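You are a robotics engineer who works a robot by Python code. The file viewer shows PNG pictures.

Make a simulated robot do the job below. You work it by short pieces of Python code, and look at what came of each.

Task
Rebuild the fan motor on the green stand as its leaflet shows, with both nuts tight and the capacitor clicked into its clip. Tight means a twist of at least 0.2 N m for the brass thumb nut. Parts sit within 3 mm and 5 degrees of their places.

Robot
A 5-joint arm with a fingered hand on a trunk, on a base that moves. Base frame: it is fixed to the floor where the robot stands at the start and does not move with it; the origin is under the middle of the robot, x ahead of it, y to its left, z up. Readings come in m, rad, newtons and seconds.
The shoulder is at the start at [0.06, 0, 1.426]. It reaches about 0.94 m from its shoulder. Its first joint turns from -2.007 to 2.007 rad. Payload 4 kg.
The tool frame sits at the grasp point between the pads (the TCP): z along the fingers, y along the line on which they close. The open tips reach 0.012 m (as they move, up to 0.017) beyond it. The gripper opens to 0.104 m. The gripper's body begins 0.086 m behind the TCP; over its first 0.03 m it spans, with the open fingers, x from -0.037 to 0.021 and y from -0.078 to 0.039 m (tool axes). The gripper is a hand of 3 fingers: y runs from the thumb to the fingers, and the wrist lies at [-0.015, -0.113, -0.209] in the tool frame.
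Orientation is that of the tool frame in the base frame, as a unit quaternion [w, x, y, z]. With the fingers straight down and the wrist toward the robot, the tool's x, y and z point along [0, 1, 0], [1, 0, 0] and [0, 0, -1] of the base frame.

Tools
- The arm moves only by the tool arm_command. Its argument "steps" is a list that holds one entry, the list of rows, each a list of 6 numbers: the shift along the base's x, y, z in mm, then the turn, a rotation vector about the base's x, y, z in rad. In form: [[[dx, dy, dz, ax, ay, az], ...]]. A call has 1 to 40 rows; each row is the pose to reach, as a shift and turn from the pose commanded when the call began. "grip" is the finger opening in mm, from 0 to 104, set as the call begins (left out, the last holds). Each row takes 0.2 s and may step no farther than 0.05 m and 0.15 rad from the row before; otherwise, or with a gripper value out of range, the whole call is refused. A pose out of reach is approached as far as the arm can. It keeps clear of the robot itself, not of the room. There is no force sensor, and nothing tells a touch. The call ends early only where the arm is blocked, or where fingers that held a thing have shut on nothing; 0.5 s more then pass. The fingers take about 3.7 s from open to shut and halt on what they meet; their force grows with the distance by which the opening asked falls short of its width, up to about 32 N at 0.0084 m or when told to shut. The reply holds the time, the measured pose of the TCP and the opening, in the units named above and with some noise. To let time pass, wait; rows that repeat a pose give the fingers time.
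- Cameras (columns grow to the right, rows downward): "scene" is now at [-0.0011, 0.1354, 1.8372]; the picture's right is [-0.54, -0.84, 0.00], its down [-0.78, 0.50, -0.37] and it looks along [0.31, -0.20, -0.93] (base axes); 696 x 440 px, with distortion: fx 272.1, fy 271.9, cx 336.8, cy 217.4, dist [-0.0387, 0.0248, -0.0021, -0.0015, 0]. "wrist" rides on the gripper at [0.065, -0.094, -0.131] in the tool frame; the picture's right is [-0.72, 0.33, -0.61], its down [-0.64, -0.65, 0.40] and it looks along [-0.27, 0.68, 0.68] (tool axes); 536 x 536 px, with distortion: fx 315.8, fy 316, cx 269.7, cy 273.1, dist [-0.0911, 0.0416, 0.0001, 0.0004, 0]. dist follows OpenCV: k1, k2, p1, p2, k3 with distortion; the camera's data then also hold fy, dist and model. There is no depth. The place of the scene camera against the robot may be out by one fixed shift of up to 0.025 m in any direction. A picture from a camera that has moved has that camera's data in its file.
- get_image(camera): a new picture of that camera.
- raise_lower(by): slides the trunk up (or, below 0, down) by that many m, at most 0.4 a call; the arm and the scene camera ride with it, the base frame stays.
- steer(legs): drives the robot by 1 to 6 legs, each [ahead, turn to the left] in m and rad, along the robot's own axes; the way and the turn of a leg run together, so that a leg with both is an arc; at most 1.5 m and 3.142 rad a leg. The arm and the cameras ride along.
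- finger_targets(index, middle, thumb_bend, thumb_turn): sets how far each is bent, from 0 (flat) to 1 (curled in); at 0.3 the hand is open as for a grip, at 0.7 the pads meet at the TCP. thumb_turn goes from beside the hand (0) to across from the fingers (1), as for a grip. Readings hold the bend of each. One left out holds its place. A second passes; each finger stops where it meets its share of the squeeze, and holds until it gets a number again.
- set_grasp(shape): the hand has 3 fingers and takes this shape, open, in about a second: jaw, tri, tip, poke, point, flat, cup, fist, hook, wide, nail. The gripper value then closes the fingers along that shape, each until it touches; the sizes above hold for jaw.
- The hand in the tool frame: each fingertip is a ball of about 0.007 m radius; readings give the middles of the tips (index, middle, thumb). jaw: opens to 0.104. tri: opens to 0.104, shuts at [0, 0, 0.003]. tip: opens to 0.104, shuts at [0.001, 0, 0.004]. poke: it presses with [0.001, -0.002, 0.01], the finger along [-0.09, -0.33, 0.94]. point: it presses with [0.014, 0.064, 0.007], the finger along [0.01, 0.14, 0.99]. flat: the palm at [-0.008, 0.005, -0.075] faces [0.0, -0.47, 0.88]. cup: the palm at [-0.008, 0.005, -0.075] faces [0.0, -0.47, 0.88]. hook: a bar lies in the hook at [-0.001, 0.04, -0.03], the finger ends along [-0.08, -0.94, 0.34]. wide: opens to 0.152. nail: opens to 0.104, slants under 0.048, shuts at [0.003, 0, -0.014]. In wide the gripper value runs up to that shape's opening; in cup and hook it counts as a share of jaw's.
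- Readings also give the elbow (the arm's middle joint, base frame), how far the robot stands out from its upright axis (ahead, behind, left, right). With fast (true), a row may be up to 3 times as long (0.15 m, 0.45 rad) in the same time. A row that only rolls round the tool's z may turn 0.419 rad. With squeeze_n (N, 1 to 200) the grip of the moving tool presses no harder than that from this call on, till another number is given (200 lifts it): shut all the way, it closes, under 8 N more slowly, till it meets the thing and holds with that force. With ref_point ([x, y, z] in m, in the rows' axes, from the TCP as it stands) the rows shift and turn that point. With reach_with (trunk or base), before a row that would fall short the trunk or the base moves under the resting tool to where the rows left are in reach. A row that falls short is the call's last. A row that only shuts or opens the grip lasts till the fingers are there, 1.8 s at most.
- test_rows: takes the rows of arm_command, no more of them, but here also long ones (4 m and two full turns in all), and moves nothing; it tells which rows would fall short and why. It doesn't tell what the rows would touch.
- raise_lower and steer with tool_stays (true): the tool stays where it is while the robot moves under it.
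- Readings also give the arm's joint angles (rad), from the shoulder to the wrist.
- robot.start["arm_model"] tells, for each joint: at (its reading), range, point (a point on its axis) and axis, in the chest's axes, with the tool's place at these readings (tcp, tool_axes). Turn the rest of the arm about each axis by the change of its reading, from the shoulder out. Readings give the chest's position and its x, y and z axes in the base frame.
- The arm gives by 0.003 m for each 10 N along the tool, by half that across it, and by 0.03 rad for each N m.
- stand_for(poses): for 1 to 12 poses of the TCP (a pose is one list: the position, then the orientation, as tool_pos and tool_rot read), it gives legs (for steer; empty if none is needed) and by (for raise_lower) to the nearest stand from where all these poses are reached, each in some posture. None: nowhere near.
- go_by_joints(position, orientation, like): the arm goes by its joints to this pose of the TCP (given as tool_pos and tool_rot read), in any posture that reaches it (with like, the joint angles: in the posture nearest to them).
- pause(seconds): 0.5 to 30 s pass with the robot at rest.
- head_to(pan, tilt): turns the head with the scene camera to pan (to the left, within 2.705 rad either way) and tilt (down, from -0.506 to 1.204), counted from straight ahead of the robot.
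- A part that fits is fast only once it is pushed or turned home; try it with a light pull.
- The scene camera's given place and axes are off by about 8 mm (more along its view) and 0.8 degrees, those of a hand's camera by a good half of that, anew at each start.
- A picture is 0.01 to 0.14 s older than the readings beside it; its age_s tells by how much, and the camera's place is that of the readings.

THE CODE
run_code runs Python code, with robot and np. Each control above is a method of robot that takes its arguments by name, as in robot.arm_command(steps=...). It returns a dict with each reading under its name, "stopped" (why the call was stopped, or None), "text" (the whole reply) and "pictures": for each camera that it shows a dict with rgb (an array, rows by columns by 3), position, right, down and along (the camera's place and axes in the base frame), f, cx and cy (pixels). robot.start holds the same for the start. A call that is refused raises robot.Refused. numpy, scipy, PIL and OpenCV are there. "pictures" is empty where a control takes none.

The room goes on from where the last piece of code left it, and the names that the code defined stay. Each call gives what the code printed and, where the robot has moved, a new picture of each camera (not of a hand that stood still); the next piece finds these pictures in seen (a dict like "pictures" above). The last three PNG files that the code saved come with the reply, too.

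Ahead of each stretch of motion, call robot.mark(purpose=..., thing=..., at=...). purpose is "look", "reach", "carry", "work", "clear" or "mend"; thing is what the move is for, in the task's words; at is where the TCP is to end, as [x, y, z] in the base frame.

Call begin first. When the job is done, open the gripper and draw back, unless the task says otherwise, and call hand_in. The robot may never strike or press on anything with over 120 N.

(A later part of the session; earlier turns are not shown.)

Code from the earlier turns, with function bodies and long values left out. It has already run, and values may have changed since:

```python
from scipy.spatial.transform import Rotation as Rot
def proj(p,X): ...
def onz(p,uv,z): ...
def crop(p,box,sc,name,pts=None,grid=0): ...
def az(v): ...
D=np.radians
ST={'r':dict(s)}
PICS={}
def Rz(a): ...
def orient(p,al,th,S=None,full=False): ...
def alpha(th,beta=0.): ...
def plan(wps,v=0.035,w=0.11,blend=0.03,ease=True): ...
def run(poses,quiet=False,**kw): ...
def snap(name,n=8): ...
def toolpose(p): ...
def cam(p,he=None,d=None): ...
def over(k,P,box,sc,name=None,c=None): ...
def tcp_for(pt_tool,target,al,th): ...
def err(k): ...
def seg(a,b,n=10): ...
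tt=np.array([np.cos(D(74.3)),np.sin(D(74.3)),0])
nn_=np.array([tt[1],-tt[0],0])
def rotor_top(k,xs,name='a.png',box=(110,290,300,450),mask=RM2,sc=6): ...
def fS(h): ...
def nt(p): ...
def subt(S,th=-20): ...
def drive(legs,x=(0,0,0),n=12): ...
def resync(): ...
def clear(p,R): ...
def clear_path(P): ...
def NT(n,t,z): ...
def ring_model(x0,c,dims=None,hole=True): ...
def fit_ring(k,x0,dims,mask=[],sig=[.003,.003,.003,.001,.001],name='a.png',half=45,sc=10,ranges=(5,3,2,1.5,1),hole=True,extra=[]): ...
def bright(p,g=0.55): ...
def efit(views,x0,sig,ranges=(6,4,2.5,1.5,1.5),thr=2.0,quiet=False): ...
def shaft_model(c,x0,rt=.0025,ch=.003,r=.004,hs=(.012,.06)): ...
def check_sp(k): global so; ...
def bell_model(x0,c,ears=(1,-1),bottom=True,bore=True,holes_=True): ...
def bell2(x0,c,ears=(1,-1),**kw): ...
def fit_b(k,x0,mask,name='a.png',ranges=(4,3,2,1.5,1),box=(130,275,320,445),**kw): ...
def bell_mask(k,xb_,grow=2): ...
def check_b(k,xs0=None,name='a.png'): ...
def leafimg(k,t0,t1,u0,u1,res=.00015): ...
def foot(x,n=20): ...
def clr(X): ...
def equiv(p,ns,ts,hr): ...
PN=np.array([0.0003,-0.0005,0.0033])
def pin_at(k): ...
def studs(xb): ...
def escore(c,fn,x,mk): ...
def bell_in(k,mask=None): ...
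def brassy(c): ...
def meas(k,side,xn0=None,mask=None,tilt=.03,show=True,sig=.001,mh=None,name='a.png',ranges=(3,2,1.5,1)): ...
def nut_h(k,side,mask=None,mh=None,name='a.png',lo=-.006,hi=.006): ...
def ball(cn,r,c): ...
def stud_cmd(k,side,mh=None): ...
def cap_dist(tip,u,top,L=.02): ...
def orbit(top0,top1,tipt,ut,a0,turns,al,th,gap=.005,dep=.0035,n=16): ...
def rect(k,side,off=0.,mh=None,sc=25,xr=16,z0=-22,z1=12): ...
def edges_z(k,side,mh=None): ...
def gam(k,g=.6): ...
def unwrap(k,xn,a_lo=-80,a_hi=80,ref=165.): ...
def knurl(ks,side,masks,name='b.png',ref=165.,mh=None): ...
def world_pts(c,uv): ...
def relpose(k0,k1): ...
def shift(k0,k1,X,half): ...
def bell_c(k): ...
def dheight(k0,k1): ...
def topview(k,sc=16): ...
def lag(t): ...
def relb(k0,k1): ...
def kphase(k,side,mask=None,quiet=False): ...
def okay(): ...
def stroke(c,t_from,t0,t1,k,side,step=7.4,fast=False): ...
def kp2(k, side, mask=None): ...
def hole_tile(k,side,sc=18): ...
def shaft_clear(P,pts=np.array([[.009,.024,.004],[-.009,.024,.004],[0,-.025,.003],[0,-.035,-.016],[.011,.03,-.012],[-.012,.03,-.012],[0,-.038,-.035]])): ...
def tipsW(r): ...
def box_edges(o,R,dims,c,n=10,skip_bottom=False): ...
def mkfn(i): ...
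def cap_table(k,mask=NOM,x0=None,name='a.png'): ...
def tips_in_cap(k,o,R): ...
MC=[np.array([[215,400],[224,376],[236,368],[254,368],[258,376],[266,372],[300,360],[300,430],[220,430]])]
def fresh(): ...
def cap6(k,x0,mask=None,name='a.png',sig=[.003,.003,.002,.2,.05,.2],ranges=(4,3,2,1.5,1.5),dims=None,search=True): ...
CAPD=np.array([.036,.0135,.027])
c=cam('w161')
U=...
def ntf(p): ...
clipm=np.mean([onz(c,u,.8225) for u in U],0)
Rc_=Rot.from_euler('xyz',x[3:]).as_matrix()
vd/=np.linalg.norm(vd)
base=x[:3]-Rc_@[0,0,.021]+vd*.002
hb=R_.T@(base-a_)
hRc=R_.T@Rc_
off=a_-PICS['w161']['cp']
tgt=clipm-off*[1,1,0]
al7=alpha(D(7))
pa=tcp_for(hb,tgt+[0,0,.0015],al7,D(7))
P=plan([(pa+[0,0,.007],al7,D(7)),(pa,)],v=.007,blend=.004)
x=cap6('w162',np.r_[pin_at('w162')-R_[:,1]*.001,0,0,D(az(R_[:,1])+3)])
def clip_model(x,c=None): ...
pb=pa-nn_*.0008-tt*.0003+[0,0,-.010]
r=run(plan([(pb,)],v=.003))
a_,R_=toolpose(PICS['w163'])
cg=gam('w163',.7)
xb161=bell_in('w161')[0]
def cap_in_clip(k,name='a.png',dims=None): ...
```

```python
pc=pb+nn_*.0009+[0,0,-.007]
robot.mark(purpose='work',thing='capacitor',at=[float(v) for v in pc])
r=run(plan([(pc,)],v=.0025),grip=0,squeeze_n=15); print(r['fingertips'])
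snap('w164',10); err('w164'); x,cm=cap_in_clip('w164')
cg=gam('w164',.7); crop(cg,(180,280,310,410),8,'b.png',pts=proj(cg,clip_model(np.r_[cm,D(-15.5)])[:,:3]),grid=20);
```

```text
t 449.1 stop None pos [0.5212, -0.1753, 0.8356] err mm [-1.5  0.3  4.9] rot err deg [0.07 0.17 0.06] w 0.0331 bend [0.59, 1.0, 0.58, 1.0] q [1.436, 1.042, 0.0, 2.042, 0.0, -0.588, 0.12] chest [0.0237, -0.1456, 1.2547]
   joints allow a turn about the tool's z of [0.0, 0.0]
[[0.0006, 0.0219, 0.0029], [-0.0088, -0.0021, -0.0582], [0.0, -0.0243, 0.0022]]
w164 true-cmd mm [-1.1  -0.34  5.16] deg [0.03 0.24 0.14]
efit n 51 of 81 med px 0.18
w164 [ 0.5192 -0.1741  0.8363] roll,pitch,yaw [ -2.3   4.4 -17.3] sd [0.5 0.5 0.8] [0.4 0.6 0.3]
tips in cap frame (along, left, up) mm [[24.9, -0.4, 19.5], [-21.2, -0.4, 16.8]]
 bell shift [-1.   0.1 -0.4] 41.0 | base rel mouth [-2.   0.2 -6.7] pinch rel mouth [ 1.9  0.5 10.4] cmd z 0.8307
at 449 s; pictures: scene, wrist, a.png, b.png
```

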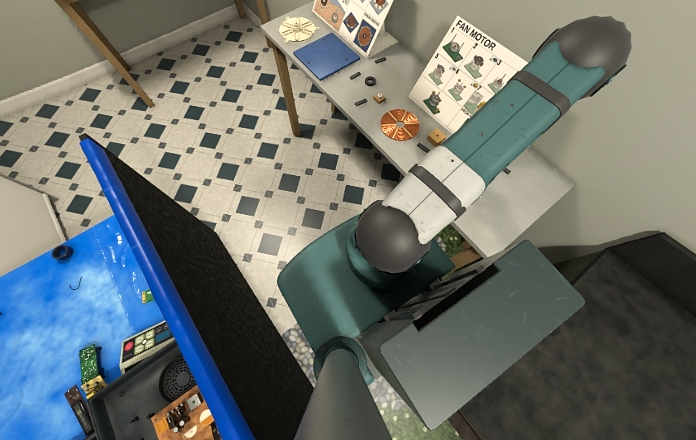

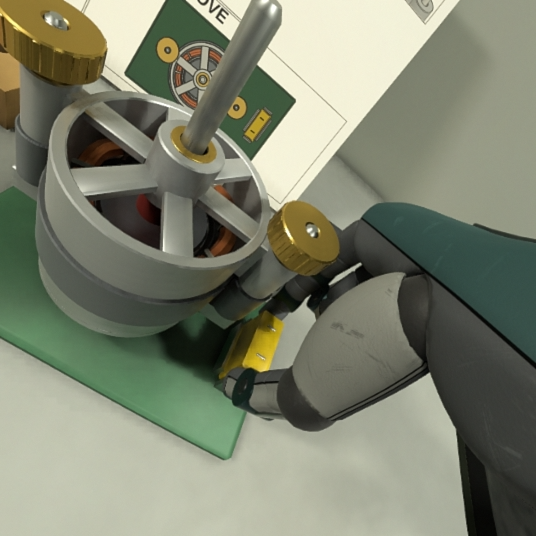

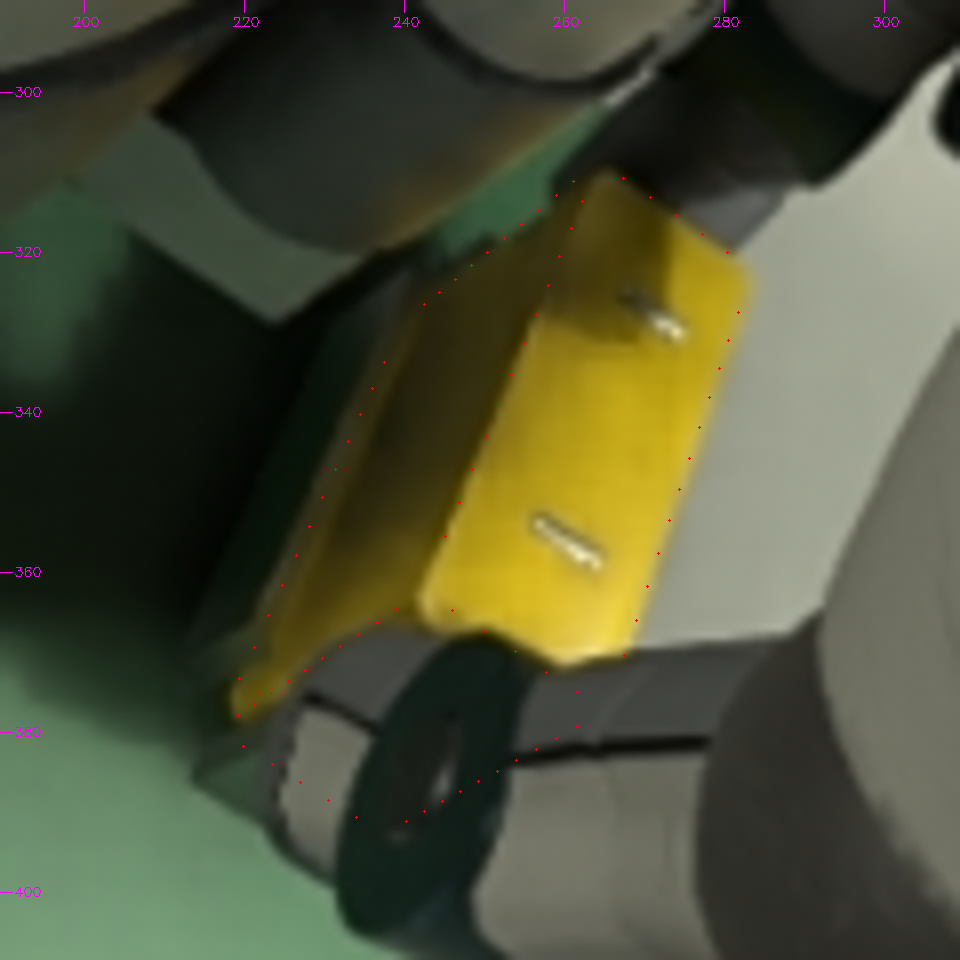

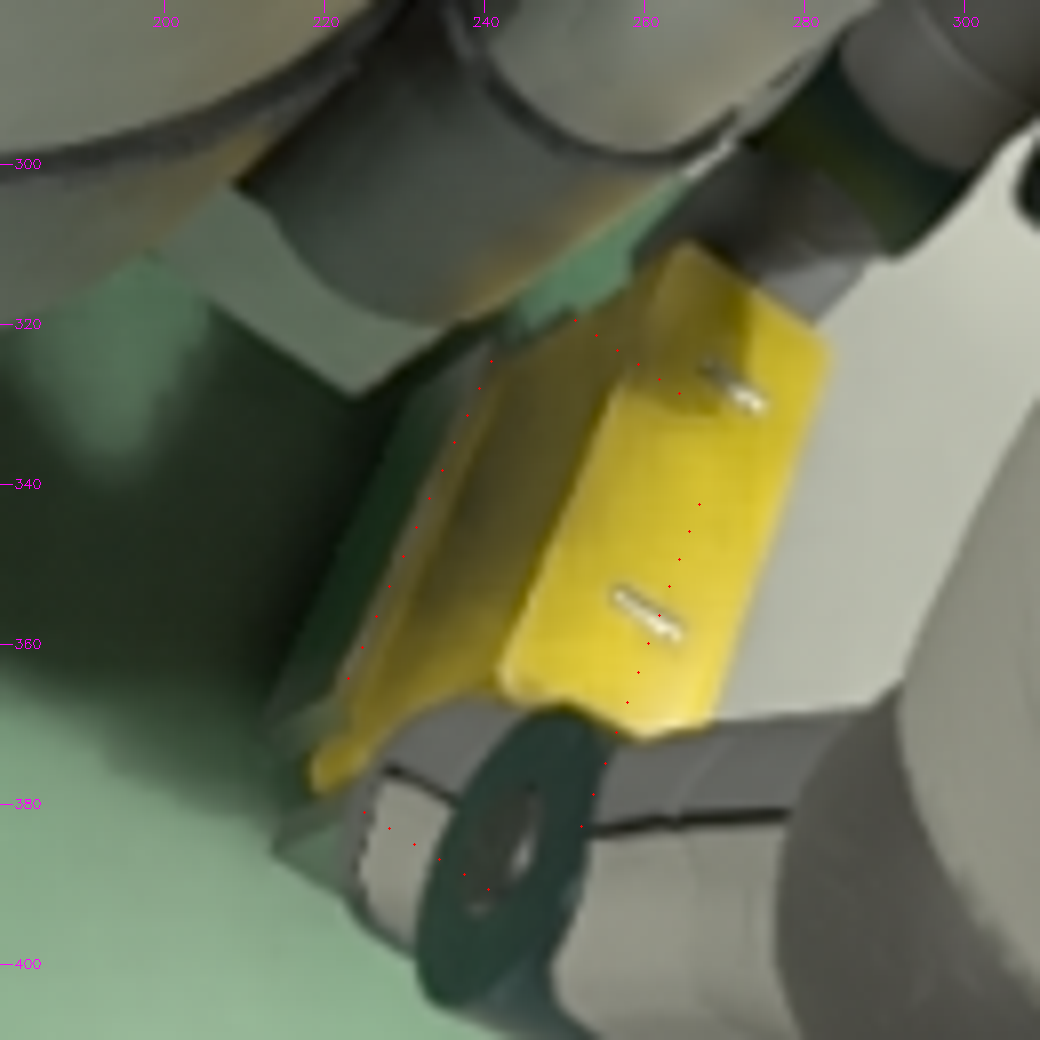

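```python
al11=alpha(D(11))
cc=tgt+tt*(-.0003); cc[2]=0   # clip centre, commanded frame
up=tcp_for(PN,cc+[0,0,.8535],al11,D(11))
robot.mark(purpose='reach',thing='capacitor',at=[float(v) for v in up])
p_un=pc+[0,0,.004]-nn_*.001
r=run([(p_un,orient(p_un,al7,D(7)))]*2,grip=38,squeeze_n=200); print(r['fingertips'])
snap('w165',6)
if r['width']>.0355:
    r=run(plan([(up,al11,D(11))],v=.007)); print(r['fingertips'])
snap('w166',10); err('w166')
crop(gam('w165',.7),(180,280,310,410),7,'a.png',grid=20); crop(gam('w166',.7),(180,280,310,410),7,'b.png',grid=20);
```

```text
t 449.8 stop None pos [0.5207, -0.1757, 0.8347] err mm [-1.1 -0.4  0. ] rot err deg [0.07 0.17 0.15] w 0.0374 bend [0.57, 1.0, 0.56, 1.0] q [1.435, 1.04, 0.0, 2.047, 0.0, -0.592, 0.122] chest [0.025, -0.1461, 1.2559]
   joints allow a turn about the tool's z of [0.0, 0.0]
[[-0.0003, 0.0242, 0.0031], [-0.0088, -0.0021, -0.0582], [0.0006, -0.0264, 0.0028]]
t 451.3 stop None pos [0.5218, -0.1763, 0.8559] err mm [ 1.3 -0.6 -0.8] rot err deg [0.05 0.19 0.12] w 0.0389 bend [0.56, 0.94, 0.55, 1.0] q [1.442, 0.977, 0.0, 2.091, 0.0, -0.581, 0.19] chest [0.025, -0.1461, 1.256]
   joints allow a turn about the tool's z of [0.0, 0.0]
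[[-0.0003, 0.0243, 0.0027], [-0.0087, -0.0041, -0.0489], [0.001, -0.0271, 0.0026]]
w166 true-cmd mm [ 1.6  -0.14  1.79] deg [-0.    0.19  0.15]
at 451 s; pictures: scene, wrist, a.png, b.png
```

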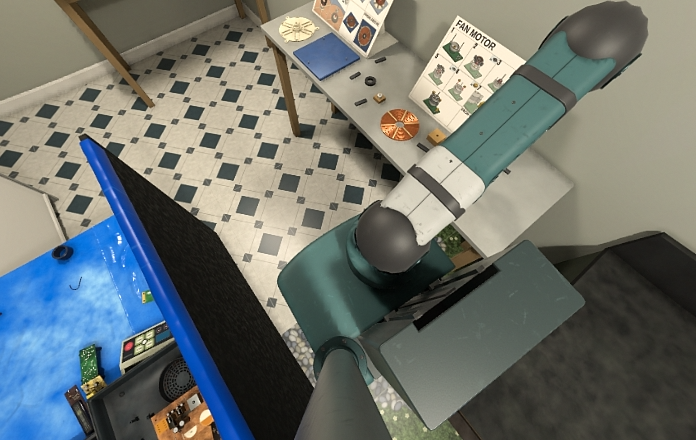

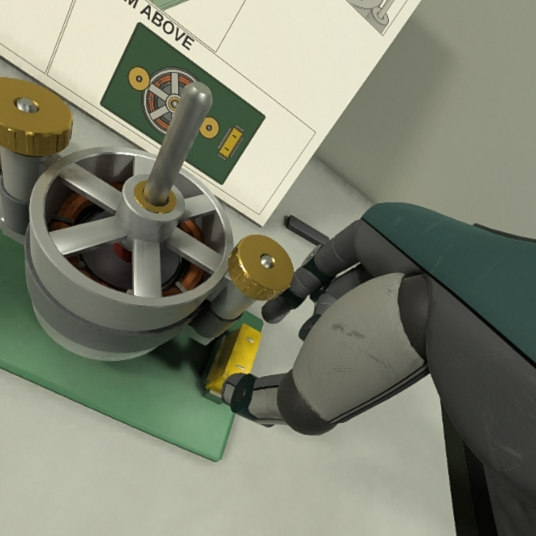

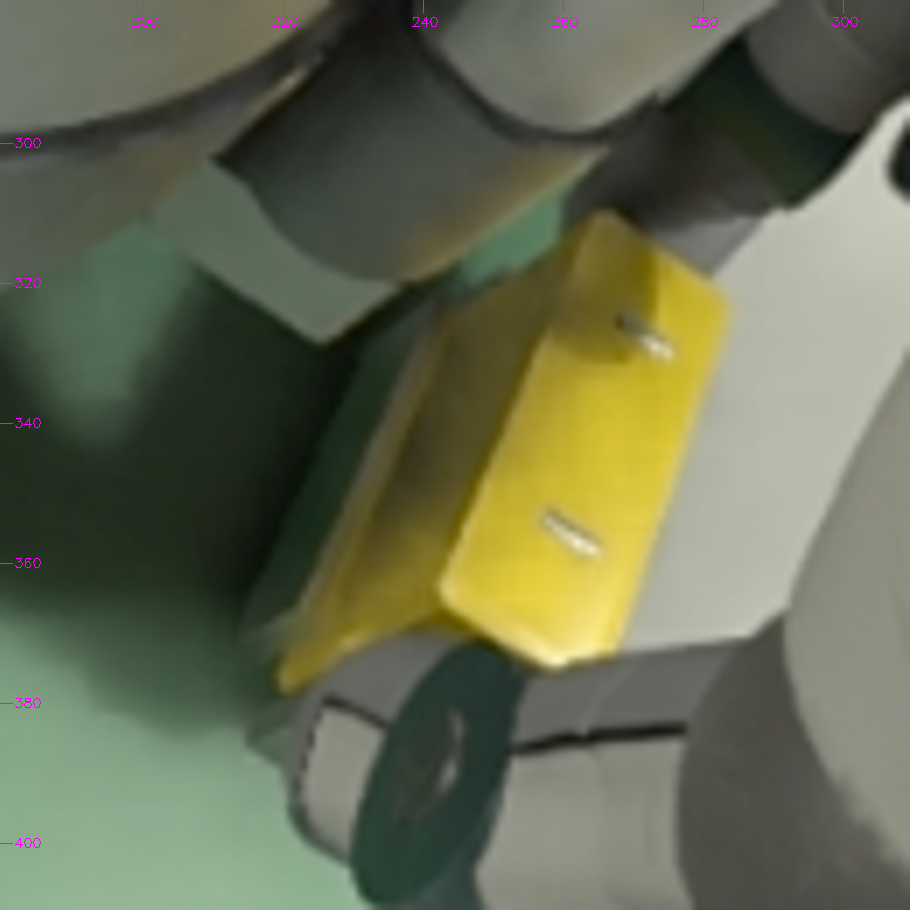

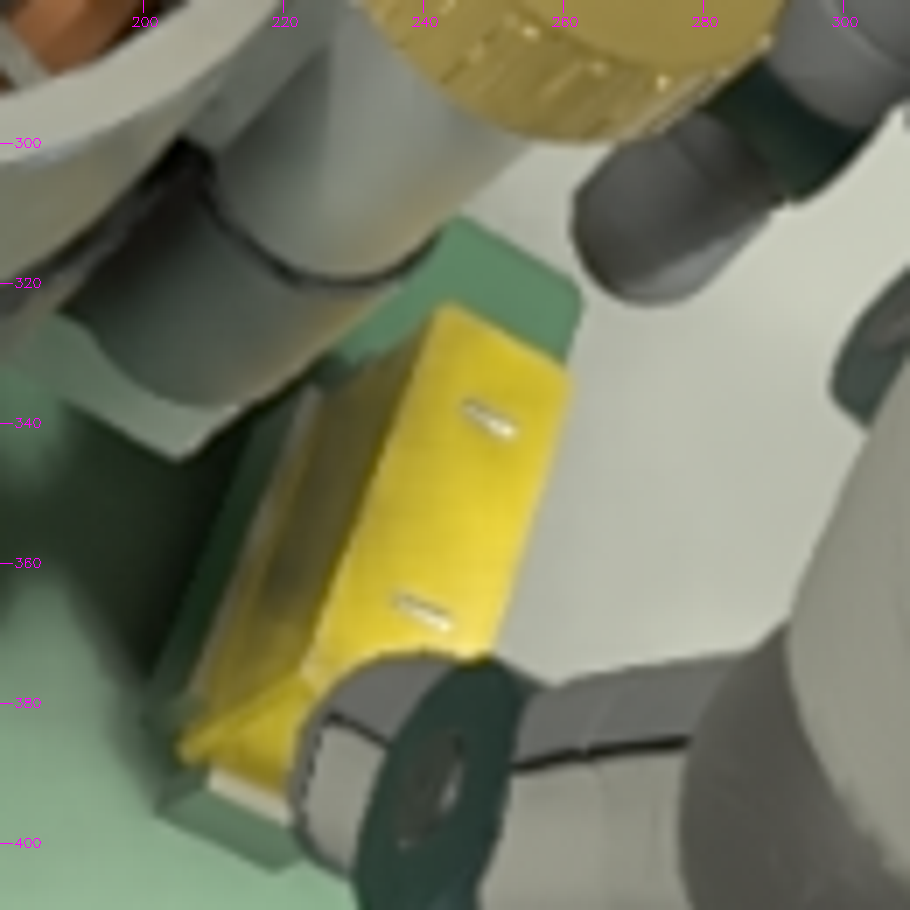

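```python
MC0=MC
def top_model(x,c=None,dims=None):
    L,W,H=CAPD if dims is None else dims; R=Rot.from_euler('xyz',x[3:6]).as_matrix(); f=lambda a,b,h=0:x[:3]+R@[a*L/2,b*W/2,h]
    return np.vstack([seg(f(1,.8),f(1,-.8),6),seg(f(-1,.8),f(-1,-.8),6),seg(f(.9,1),f(-.9,1),12),seg(f(.9,-1),f(-.9,-1),12),seg(f(1,1,-.002),f(1,1,-.012),5),seg(f(-1,1,-.002),f(-1,1,-.02),8)])
def cap_top(k,h0,mask,name='a.png'):
    xb,sc=bell_in(k); cm=clipm+xb[:3]-xb161[:3]; c=cam(k); x0=np.r_[cm+[0,0,h0],0,0,D(-15.5)]
    _,h,a=max((escore(c,top_model,x0+np.r_[nn_*a+[0,0,h],0,0,0],mask),h,a) for h in np.arange(-.008,.0081,.0005) for a in np.arange(-.003,.0031,.0005))
    x,sd=efit([(c,top_model,mask)],x0+np.r_[nn_*a+[0,0,h],0,0,0],[.001,.001,.003,.04,.04,.04],ranges=(2.5,2,1.5),quiet=True)
    u,v=proj(c,x[None,:3])[0]
    if name: over(k,[top_model(x)[:,:3],clip_model(np.r_[cm,D(-15.5)])[:,:3]],(int(u)-65,int(v)-55,int(u)+55,int(v)+65),8,name,c=gam(k,.7))
    vd=x[:3]-c['position']; e=ntf(x[:3]-cm); e0=e-ntf(vd)*e[1]/ntf(vd)[1]
    print(k,'top rel mouth',(e*1000).round(1),'on centre plane',(e0*1000).round(1),'rpy',np.degrees(x[3:]).round(1),'| pinch',(ntf(pin_at(k)-cm)*1000).round(1),'bell',round(sc,1))
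    return x,cm
MT=[np.array([[215,400],[222,378],[232,370],[254,370],[258,376],[266,372],[300,360],[300,430],[220,430]])]
cap_top('w165',.018,MT,'a.png'); cap_top('w166',.018,MT,'b.png');
```

```text
w165 top rel mouth [ 0.3  0.6 17.5] on centre plane [ 1.2  0.  16.1] rpy [ -4.2   0.  -15.5] | pinch [ 1.4  1.2 10. ] bell 41.0
w166 top rel mouth [ 1.3  0.1 16.9] on centre plane [ 1.5  0.  16.6] rpy [ -1.9   1.3 -17.4] | pinch [ 1.2  0.2 32.3] bell 38.4
at 451 s; pictures: a.png, b.png
```

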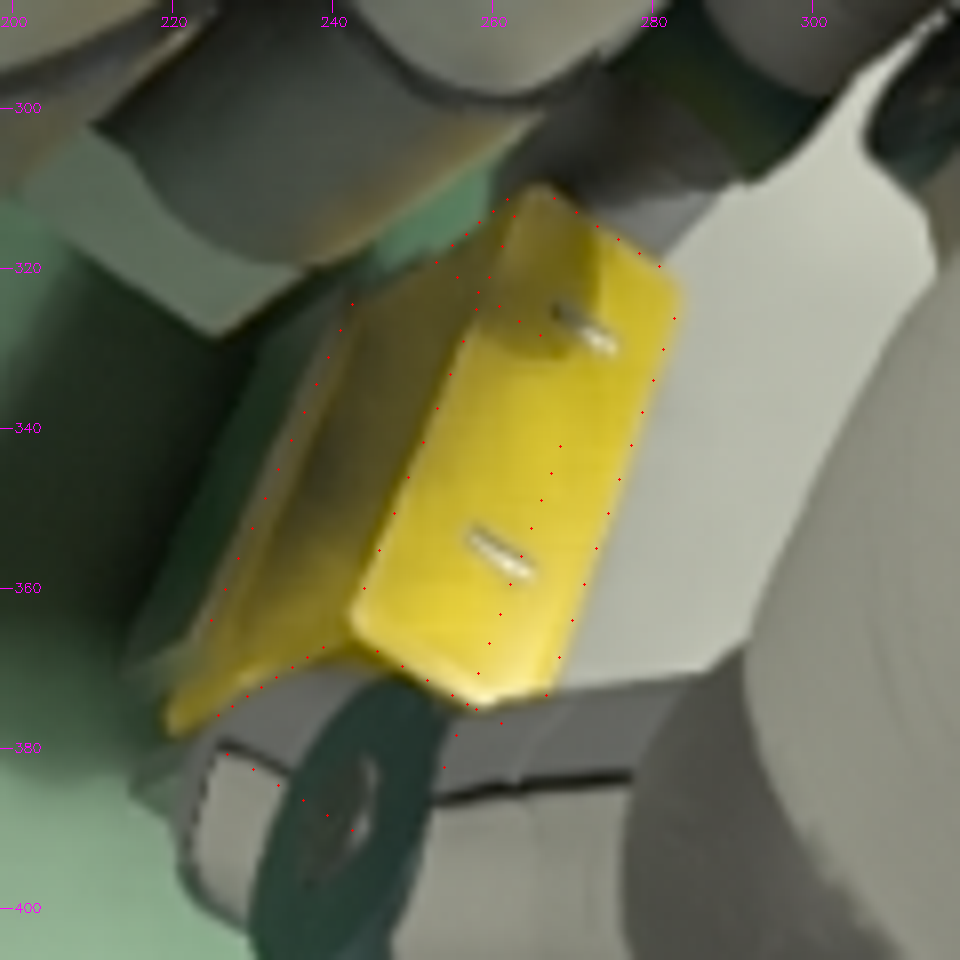

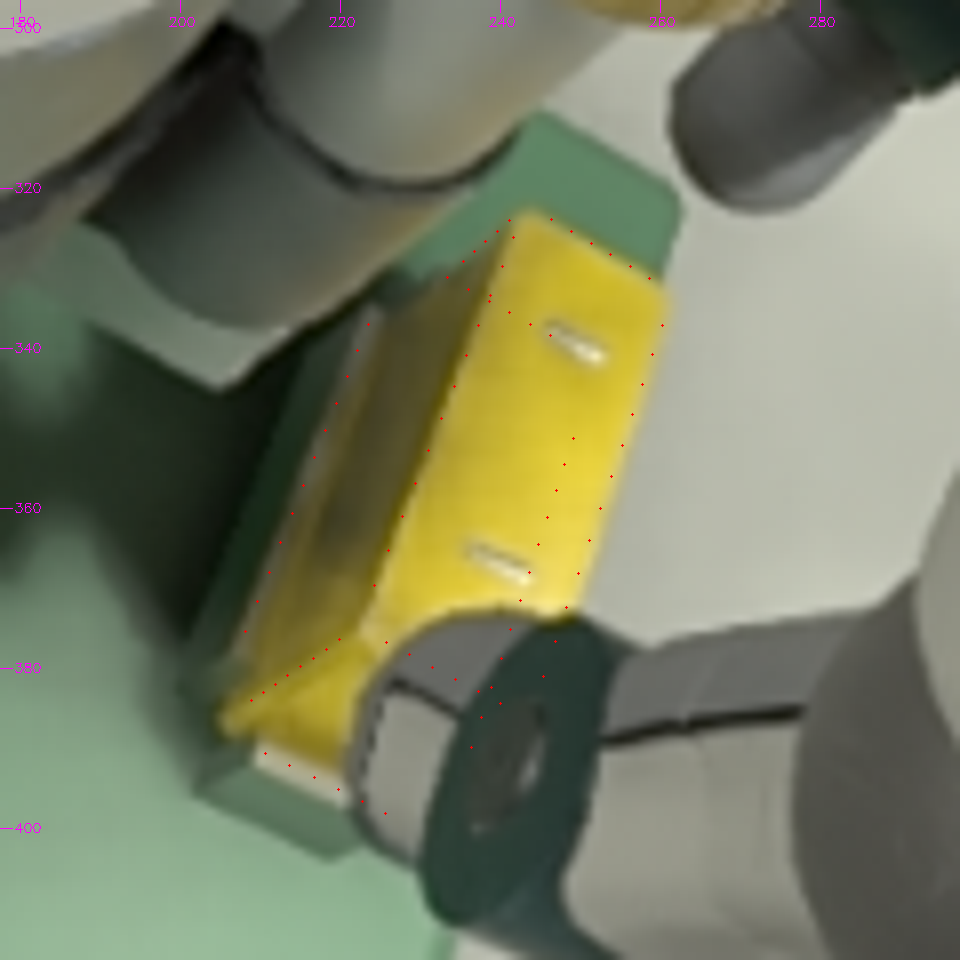

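```python
pd=up+[0,0,-.021]-nn_*.0003
robot.mark(purpose='work',thing='capacitor',at=[float(v) for v in pd])
r=run([(ST['p'],ST['R'])]+plan([(pd,)],v=.004),grip=0,squeeze_n=200); print(r['fingertips'])
snap('w167',10); err('w167')
xb,sc=bell_in('w167'); cm=clipm+xb[:3]-xb161[:3]; print('pinch',(ntf(pin_at('w167')-cm)*1000).round(1),sc)
cg=gam('w167',.7); crop(cg,(180,280,310,410),8,'b.png',pts=proj(cg,clip_model(np.r_[cm,D(-15.5)])[:,:3]),grid=20);
```

```text
t 454.8 stop None pos [0.5228, -0.1754, 0.8458] err mm [ 2.6  0.2 10.1] rot err deg [-0.07 -0.44 -0.02] w 0.0002 bend [0.71, 1.0, 0.7, 1.0] q [1.44, 1.014, 0.0, 2.072, 0.0, -0.609, 0.194] chest [0.022, -0.1441, 1.2554]
   joints allow a turn about the tool's z of [0.0, 0.0]
[[0.0023, 0.0037, 0.0031], [-0.0094, -0.0034, -0.0574], [-0.002, -0.003, 0.0015]]
w167 true-cmd mm [ 2.43  1.29 11.51] deg [ 0.13 -0.55  0.06]
pinch [ 1.3  1.3 21.8] 40.6465656158757
at 455 s; pictures: scene, wrist, b.png
```

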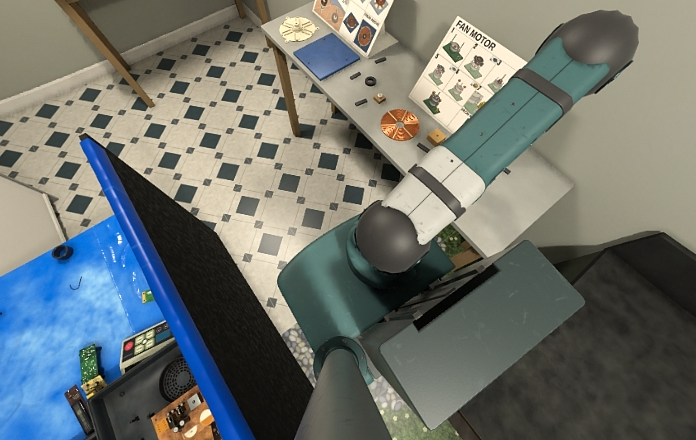

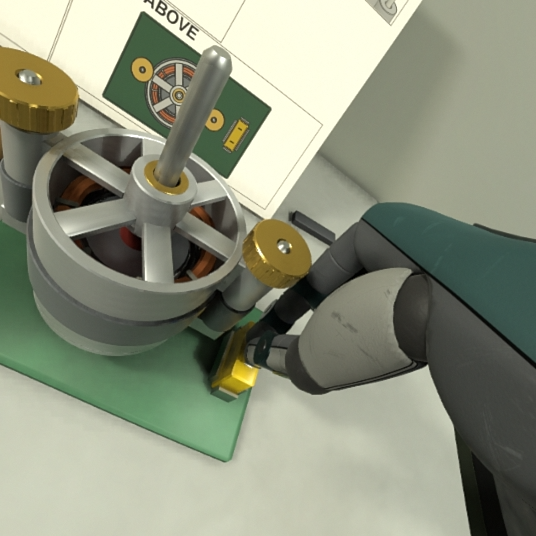

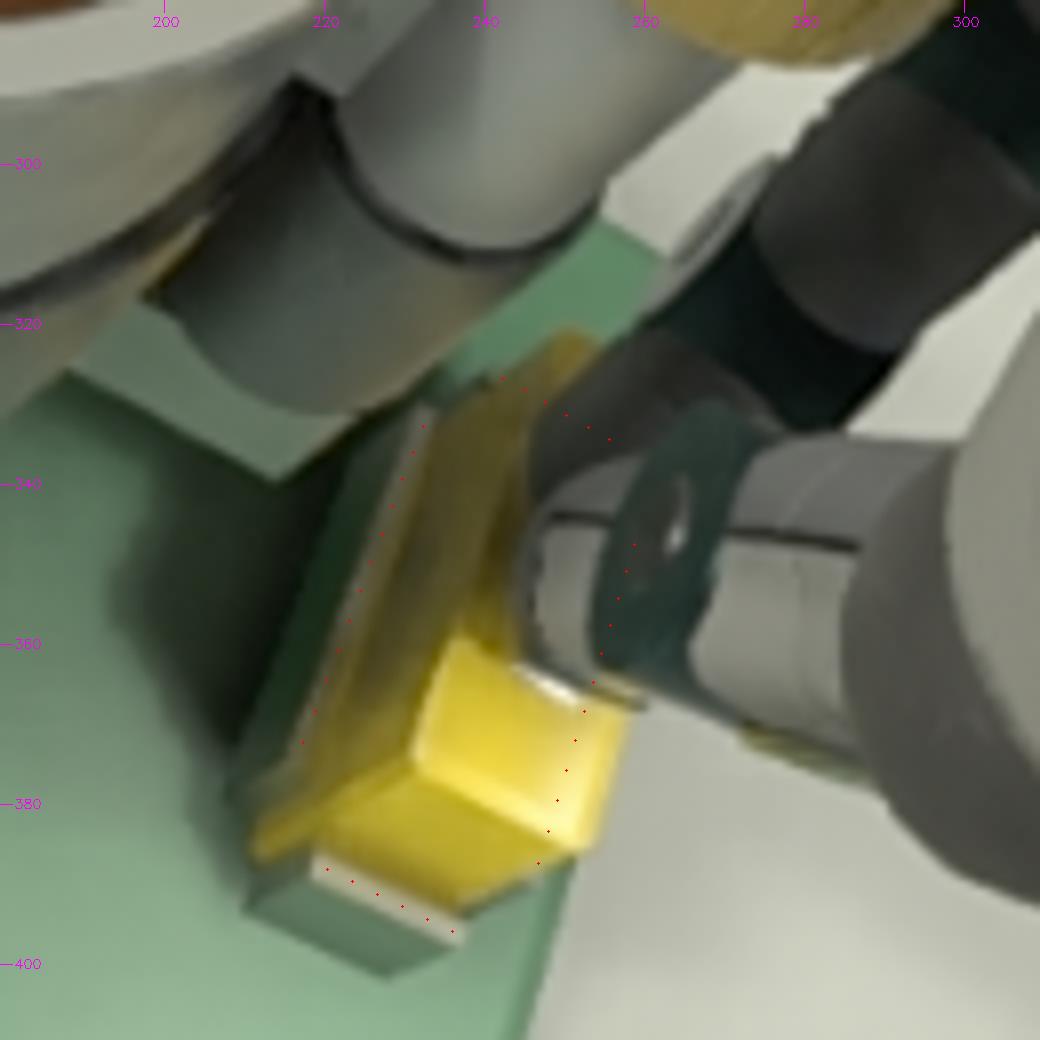

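```python
snap('w168',24)
crop(gam('w168',.6),(198,362,258,410),18,'a.png',grid=5)
MP=[np.array([[243,335],[255,320],[300,300],[300,372],[260,370],[242,362]])]
cap_top('w168',.016,MP,'b.png'); cap_top('w167',.016,MP,None)
crop(gam('w161',.6),(168,310,238,400),12,'c.png',grid=5);
```

```text
w168 top rel mouth [-0.   0.2 14.3] on centre plane [ 0.3  0.  13.9] rpy [ -2.3   0.6 -15.6] | pinch [ 1.3  1.3 21.8] bell 40.7
w167 top rel mouth [ 0.   0.2 14.3] on centre plane [ 0.2 -0.  13.9] rpy [ -2.3   0.5 -15.6] | pinch [ 1.3  1.3 21.8] bell 40.6
at 455 s; pictures: a.png, b.png, c.png
```

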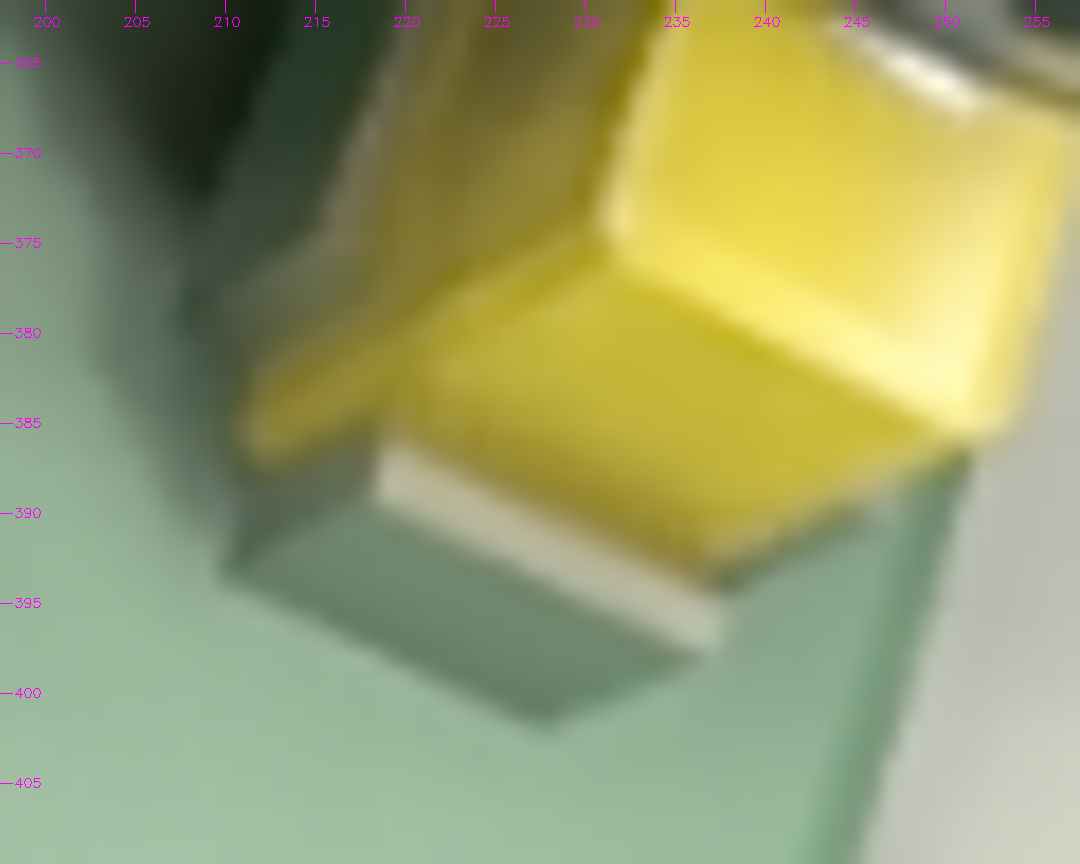

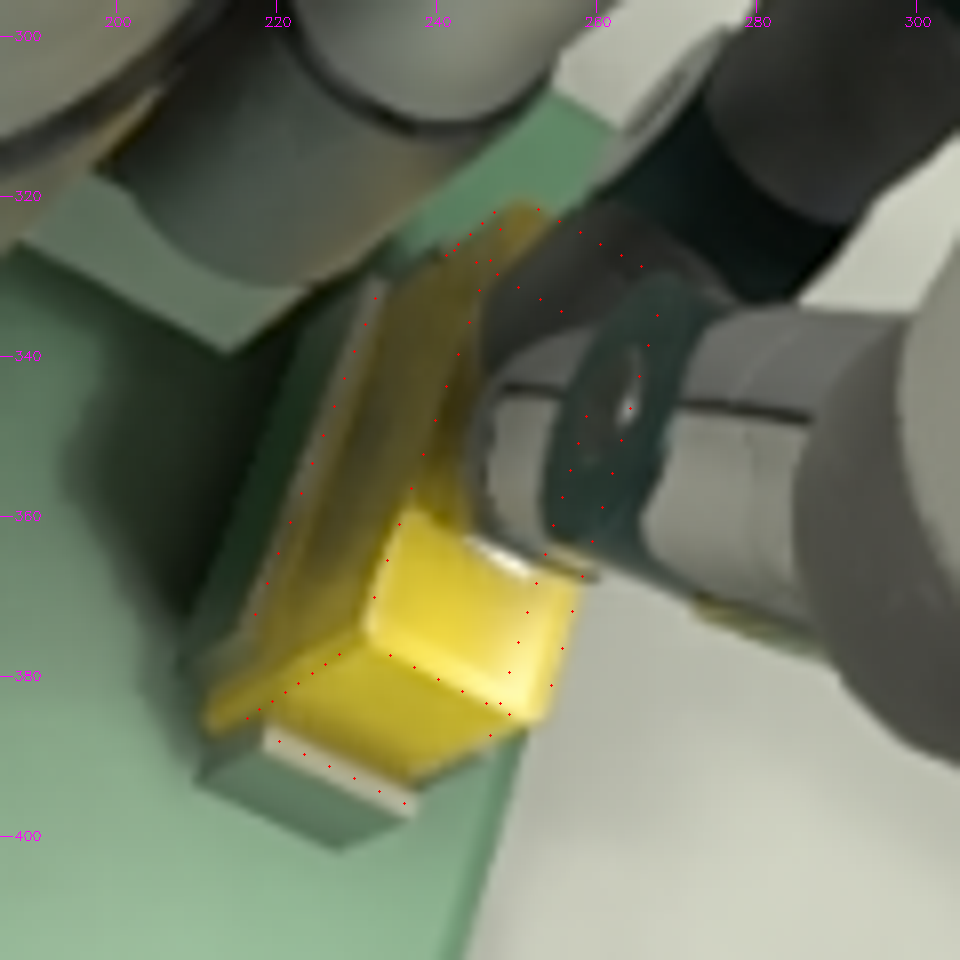

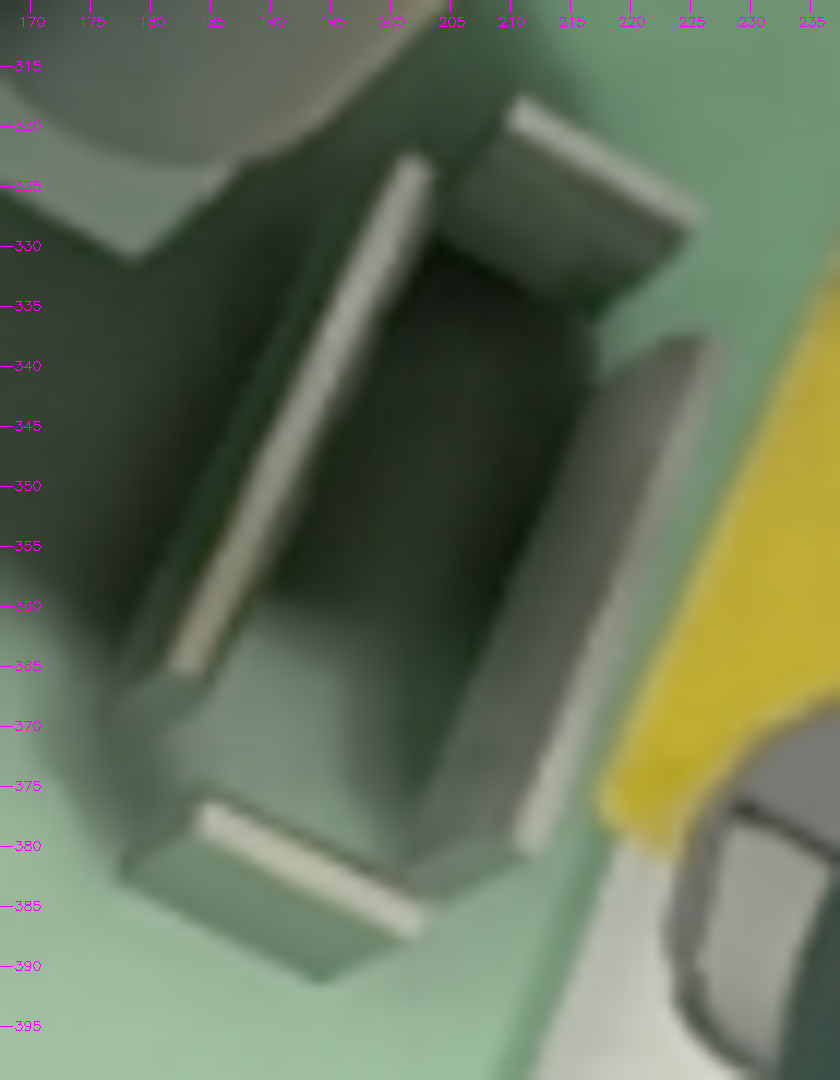

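```python
k='w168'; xb,sc=bell_in(k); cm=clipm+xb[:3]-xb161[:3]; c=cam(k)
rel=lambda p:((p-cm)@Rz(D(-15.5))*1000).round(1)
print('wall top outer',rel(onz(c,(218.2,389.2),cm[2])),rel(onz(c,(237.0,398.0),cm[2])))
for h in(-11,-12,-13,-14,-15):
    z=cm[2]+h/1000
    print(h,'wall foot',rel(onz(c,(209.5,393.5),z))[:2],rel(onz(c,(227.6,402.0),z))[:2],'side wall foot',rel(onz(c,(207.2,379.3),z))[:2],'cap corner',rel(onz(c,(210.7,385.5),z))[:2],rel(onz(c,(212.3,387.5),z))[:2])
f=lambda a,b,h=0:cm+Rz(D(-15.5))@[a/1000,b/1000,h/1000]
pts=[f(a,6.75,-13) for a in np.linspace(-18,-14,6)]+[f(-18,b,-13) for b in np.linspace(6.75,4,4)]+[f(-21.2,b,-13) for b in np.linspace(6,-6,10)]+[f(-18,6.75,h) for h in np.linspace(-13,14,14)]
cg=gam(k,.6); crop(cg,(198,362,258,410),18,'a.png',pts=proj(cg,np.array(pts)),grid=5);
print([k for k in PICS if k[1:].isdigit() and int(k[1:])<3])
crop(gam('w153b',1),(40,80,190,190),7,'b.png'); crop(gam('w150',1),(265,90,375,200),8,'c.png');
```

```text
wall top outer [-21.5   6.    0. ] [-21.3  -5.9   0. ]
-11 wall foot [-21.6   6.3] [-21.5  -5.6] side wall foot [-14.9  10.6] cap corner [-17.2   7.3] [-17.9   6. ]
-12 wall foot [-21.3   6. ] [-21.1  -5.9] side wall foot [-14.5  10.3] cap corner [-16.8   7. ] [-17.5   5.7]
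-13 wall foot [-20.9   5.7] [-20.7  -6.3] side wall foot [-14.1  10. ] cap corner [-16.4   6.7] [-17.1   5.4]
-14 wall foot [-20.5   5.4] [-20.4  -6.7] side wall foot [-13.7   9.8] cap corner [-16.1   6.4] [-16.7   5.1]
-15 wall foot [-20.2   5.1] [-20.   -7.1] side wall foot [-13.3   9.5] cap corner [-15.7   6.1] [-16.3   4.8]
['w0', 'w1', 'w2']
at 455 s; pictures: a.png, b.png, c.png
```

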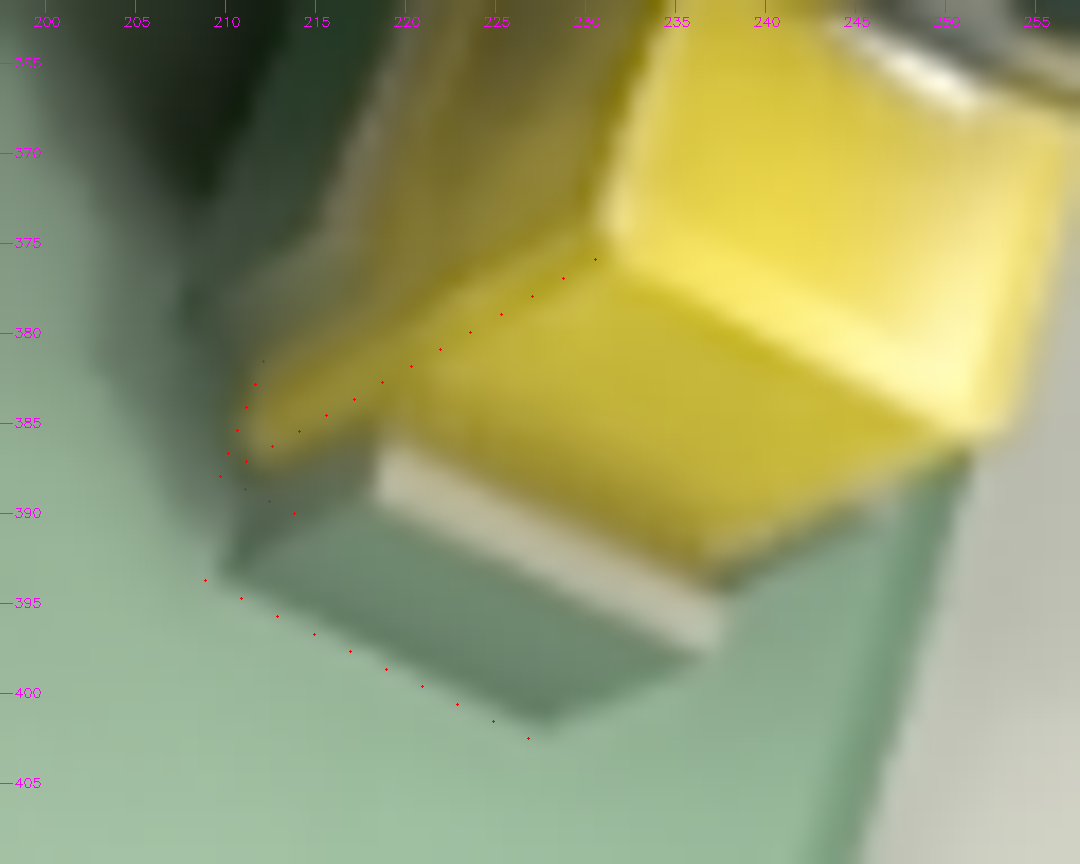

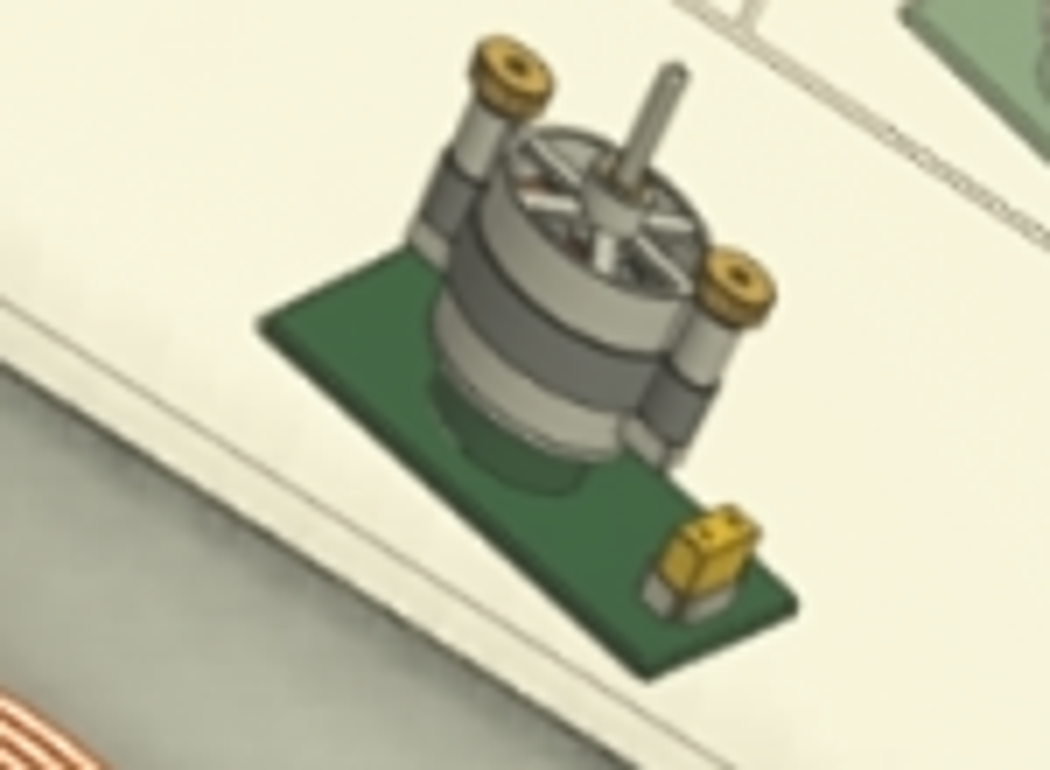

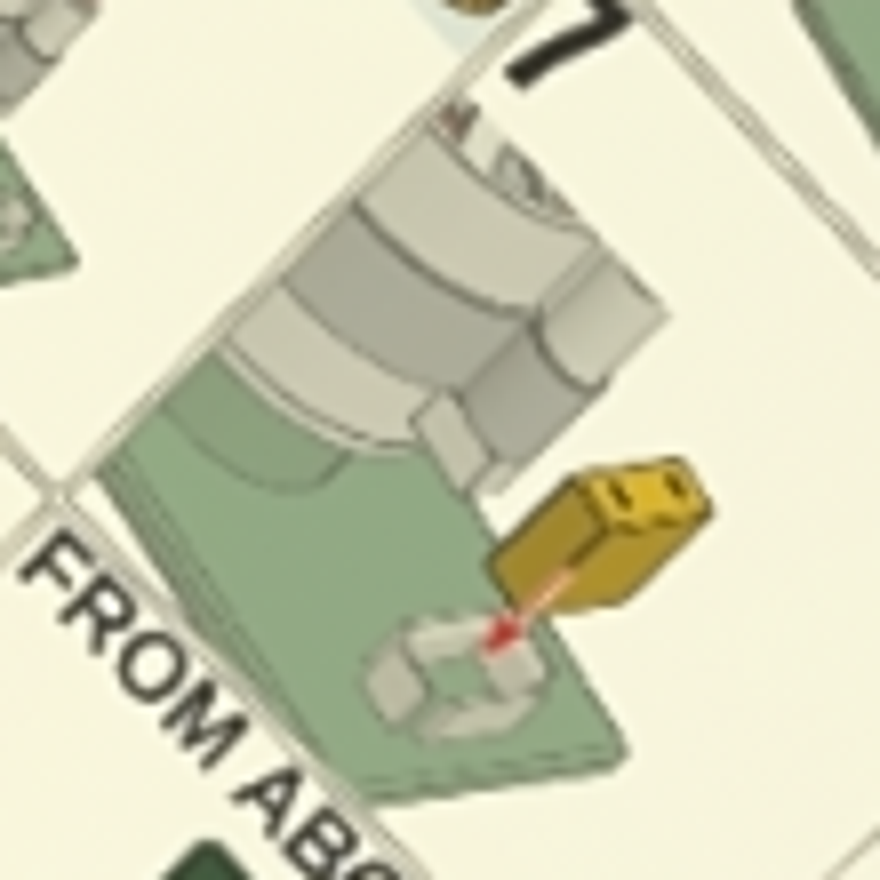

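```python
p_up=up+[0,0,-.006]; p_g=up+[0,0,-.0223]-nn_*.001
robot.mark(purpose='reach',thing='capacitor',at=[float(v) for v in p_g])
r=run(plan([(p_up,)],v=.007))
r=run([(ST['p'],ST['R'])],grip=39); print(r['fingertips'])
snap('w169',10); cap_top('w169',.015,MT,'a.png')
if r['width']>.036:
    r=run(plan([(p_g,)],v=.006)); print(r['fingertips'])
    snap('w170',10); cap_top('w170',.015,MT,'b.png')
```

```text
t 455.7 stop None pos [0.5188, -0.1767, 0.8526] err mm [-1.7 -1.   1.9] rot err deg [ 0.02  0.04 -0.05] w 0.0002 bend [0.77, 1.0, 0.76, 1.0] q [1.443, 0.995, 0.0, 2.086, 0.0, -0.593, 0.188] chest [0.0241, -0.1452, 1.2535]
   joints allow a turn about the tool's z of [0.0, 0.0]
t 457.1 stop None pos [0.5191, -0.1766, 0.8523] err mm [-1.4 -0.9  1.6] rot err deg [ 0.02  0.04 -0.05] w 0.0388 bend [0.54, 0.93, 0.56, 1.0] q [1.443, 0.995, 0.0, 2.086, 0.0, -0.593, 0.188] chest [0.0245, -0.1452, 1.2537]
   joints allow a turn about the tool's z of [0.0, 0.0]
[[0.0001, 0.0268, 0.0044], [-0.0083, -0.0037, -0.0474], [0.0, -0.0278, 0.0026]]
w169 top rel mouth [-1.1  0.5 15.9] on centre plane [-0.5  0.  14.7] rpy [ -2.3  -0.9 -15.1] | pinch [-0.2 -0.7 26.1] bell 39.7
t 458.2 stop None pos [0.5187, -0.1765, 0.8351] err mm [-0.8 -1.   0.7] rot err deg [0.02 0.04 0.01] w 0.0391 bend [0.54, 0.93, 0.56, 1.0] q [1.442, 1.044, 0.0, 2.059, 0.0, -0.614, 0.19] chest [0.0245, -0.1452, 1.2537]
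   joints allow a turn about the tool's z of [0.0, 0.0]
[[0.0001, 0.0268, 0.0044], [-0.0083, -0.0037, -0.0474], [0.0, -0.0278, 0.0026]]
w170 top rel mouth [-0.4  0.4 15. ] on centre plane [ 0.1  0.  14.1] rpy [ -3.1   0.3 -15.6] | pinch [-1.3 -0.3 10.2] bell 41.1
at 458 s; pictures: scene, wrist, a.png, b.png
```

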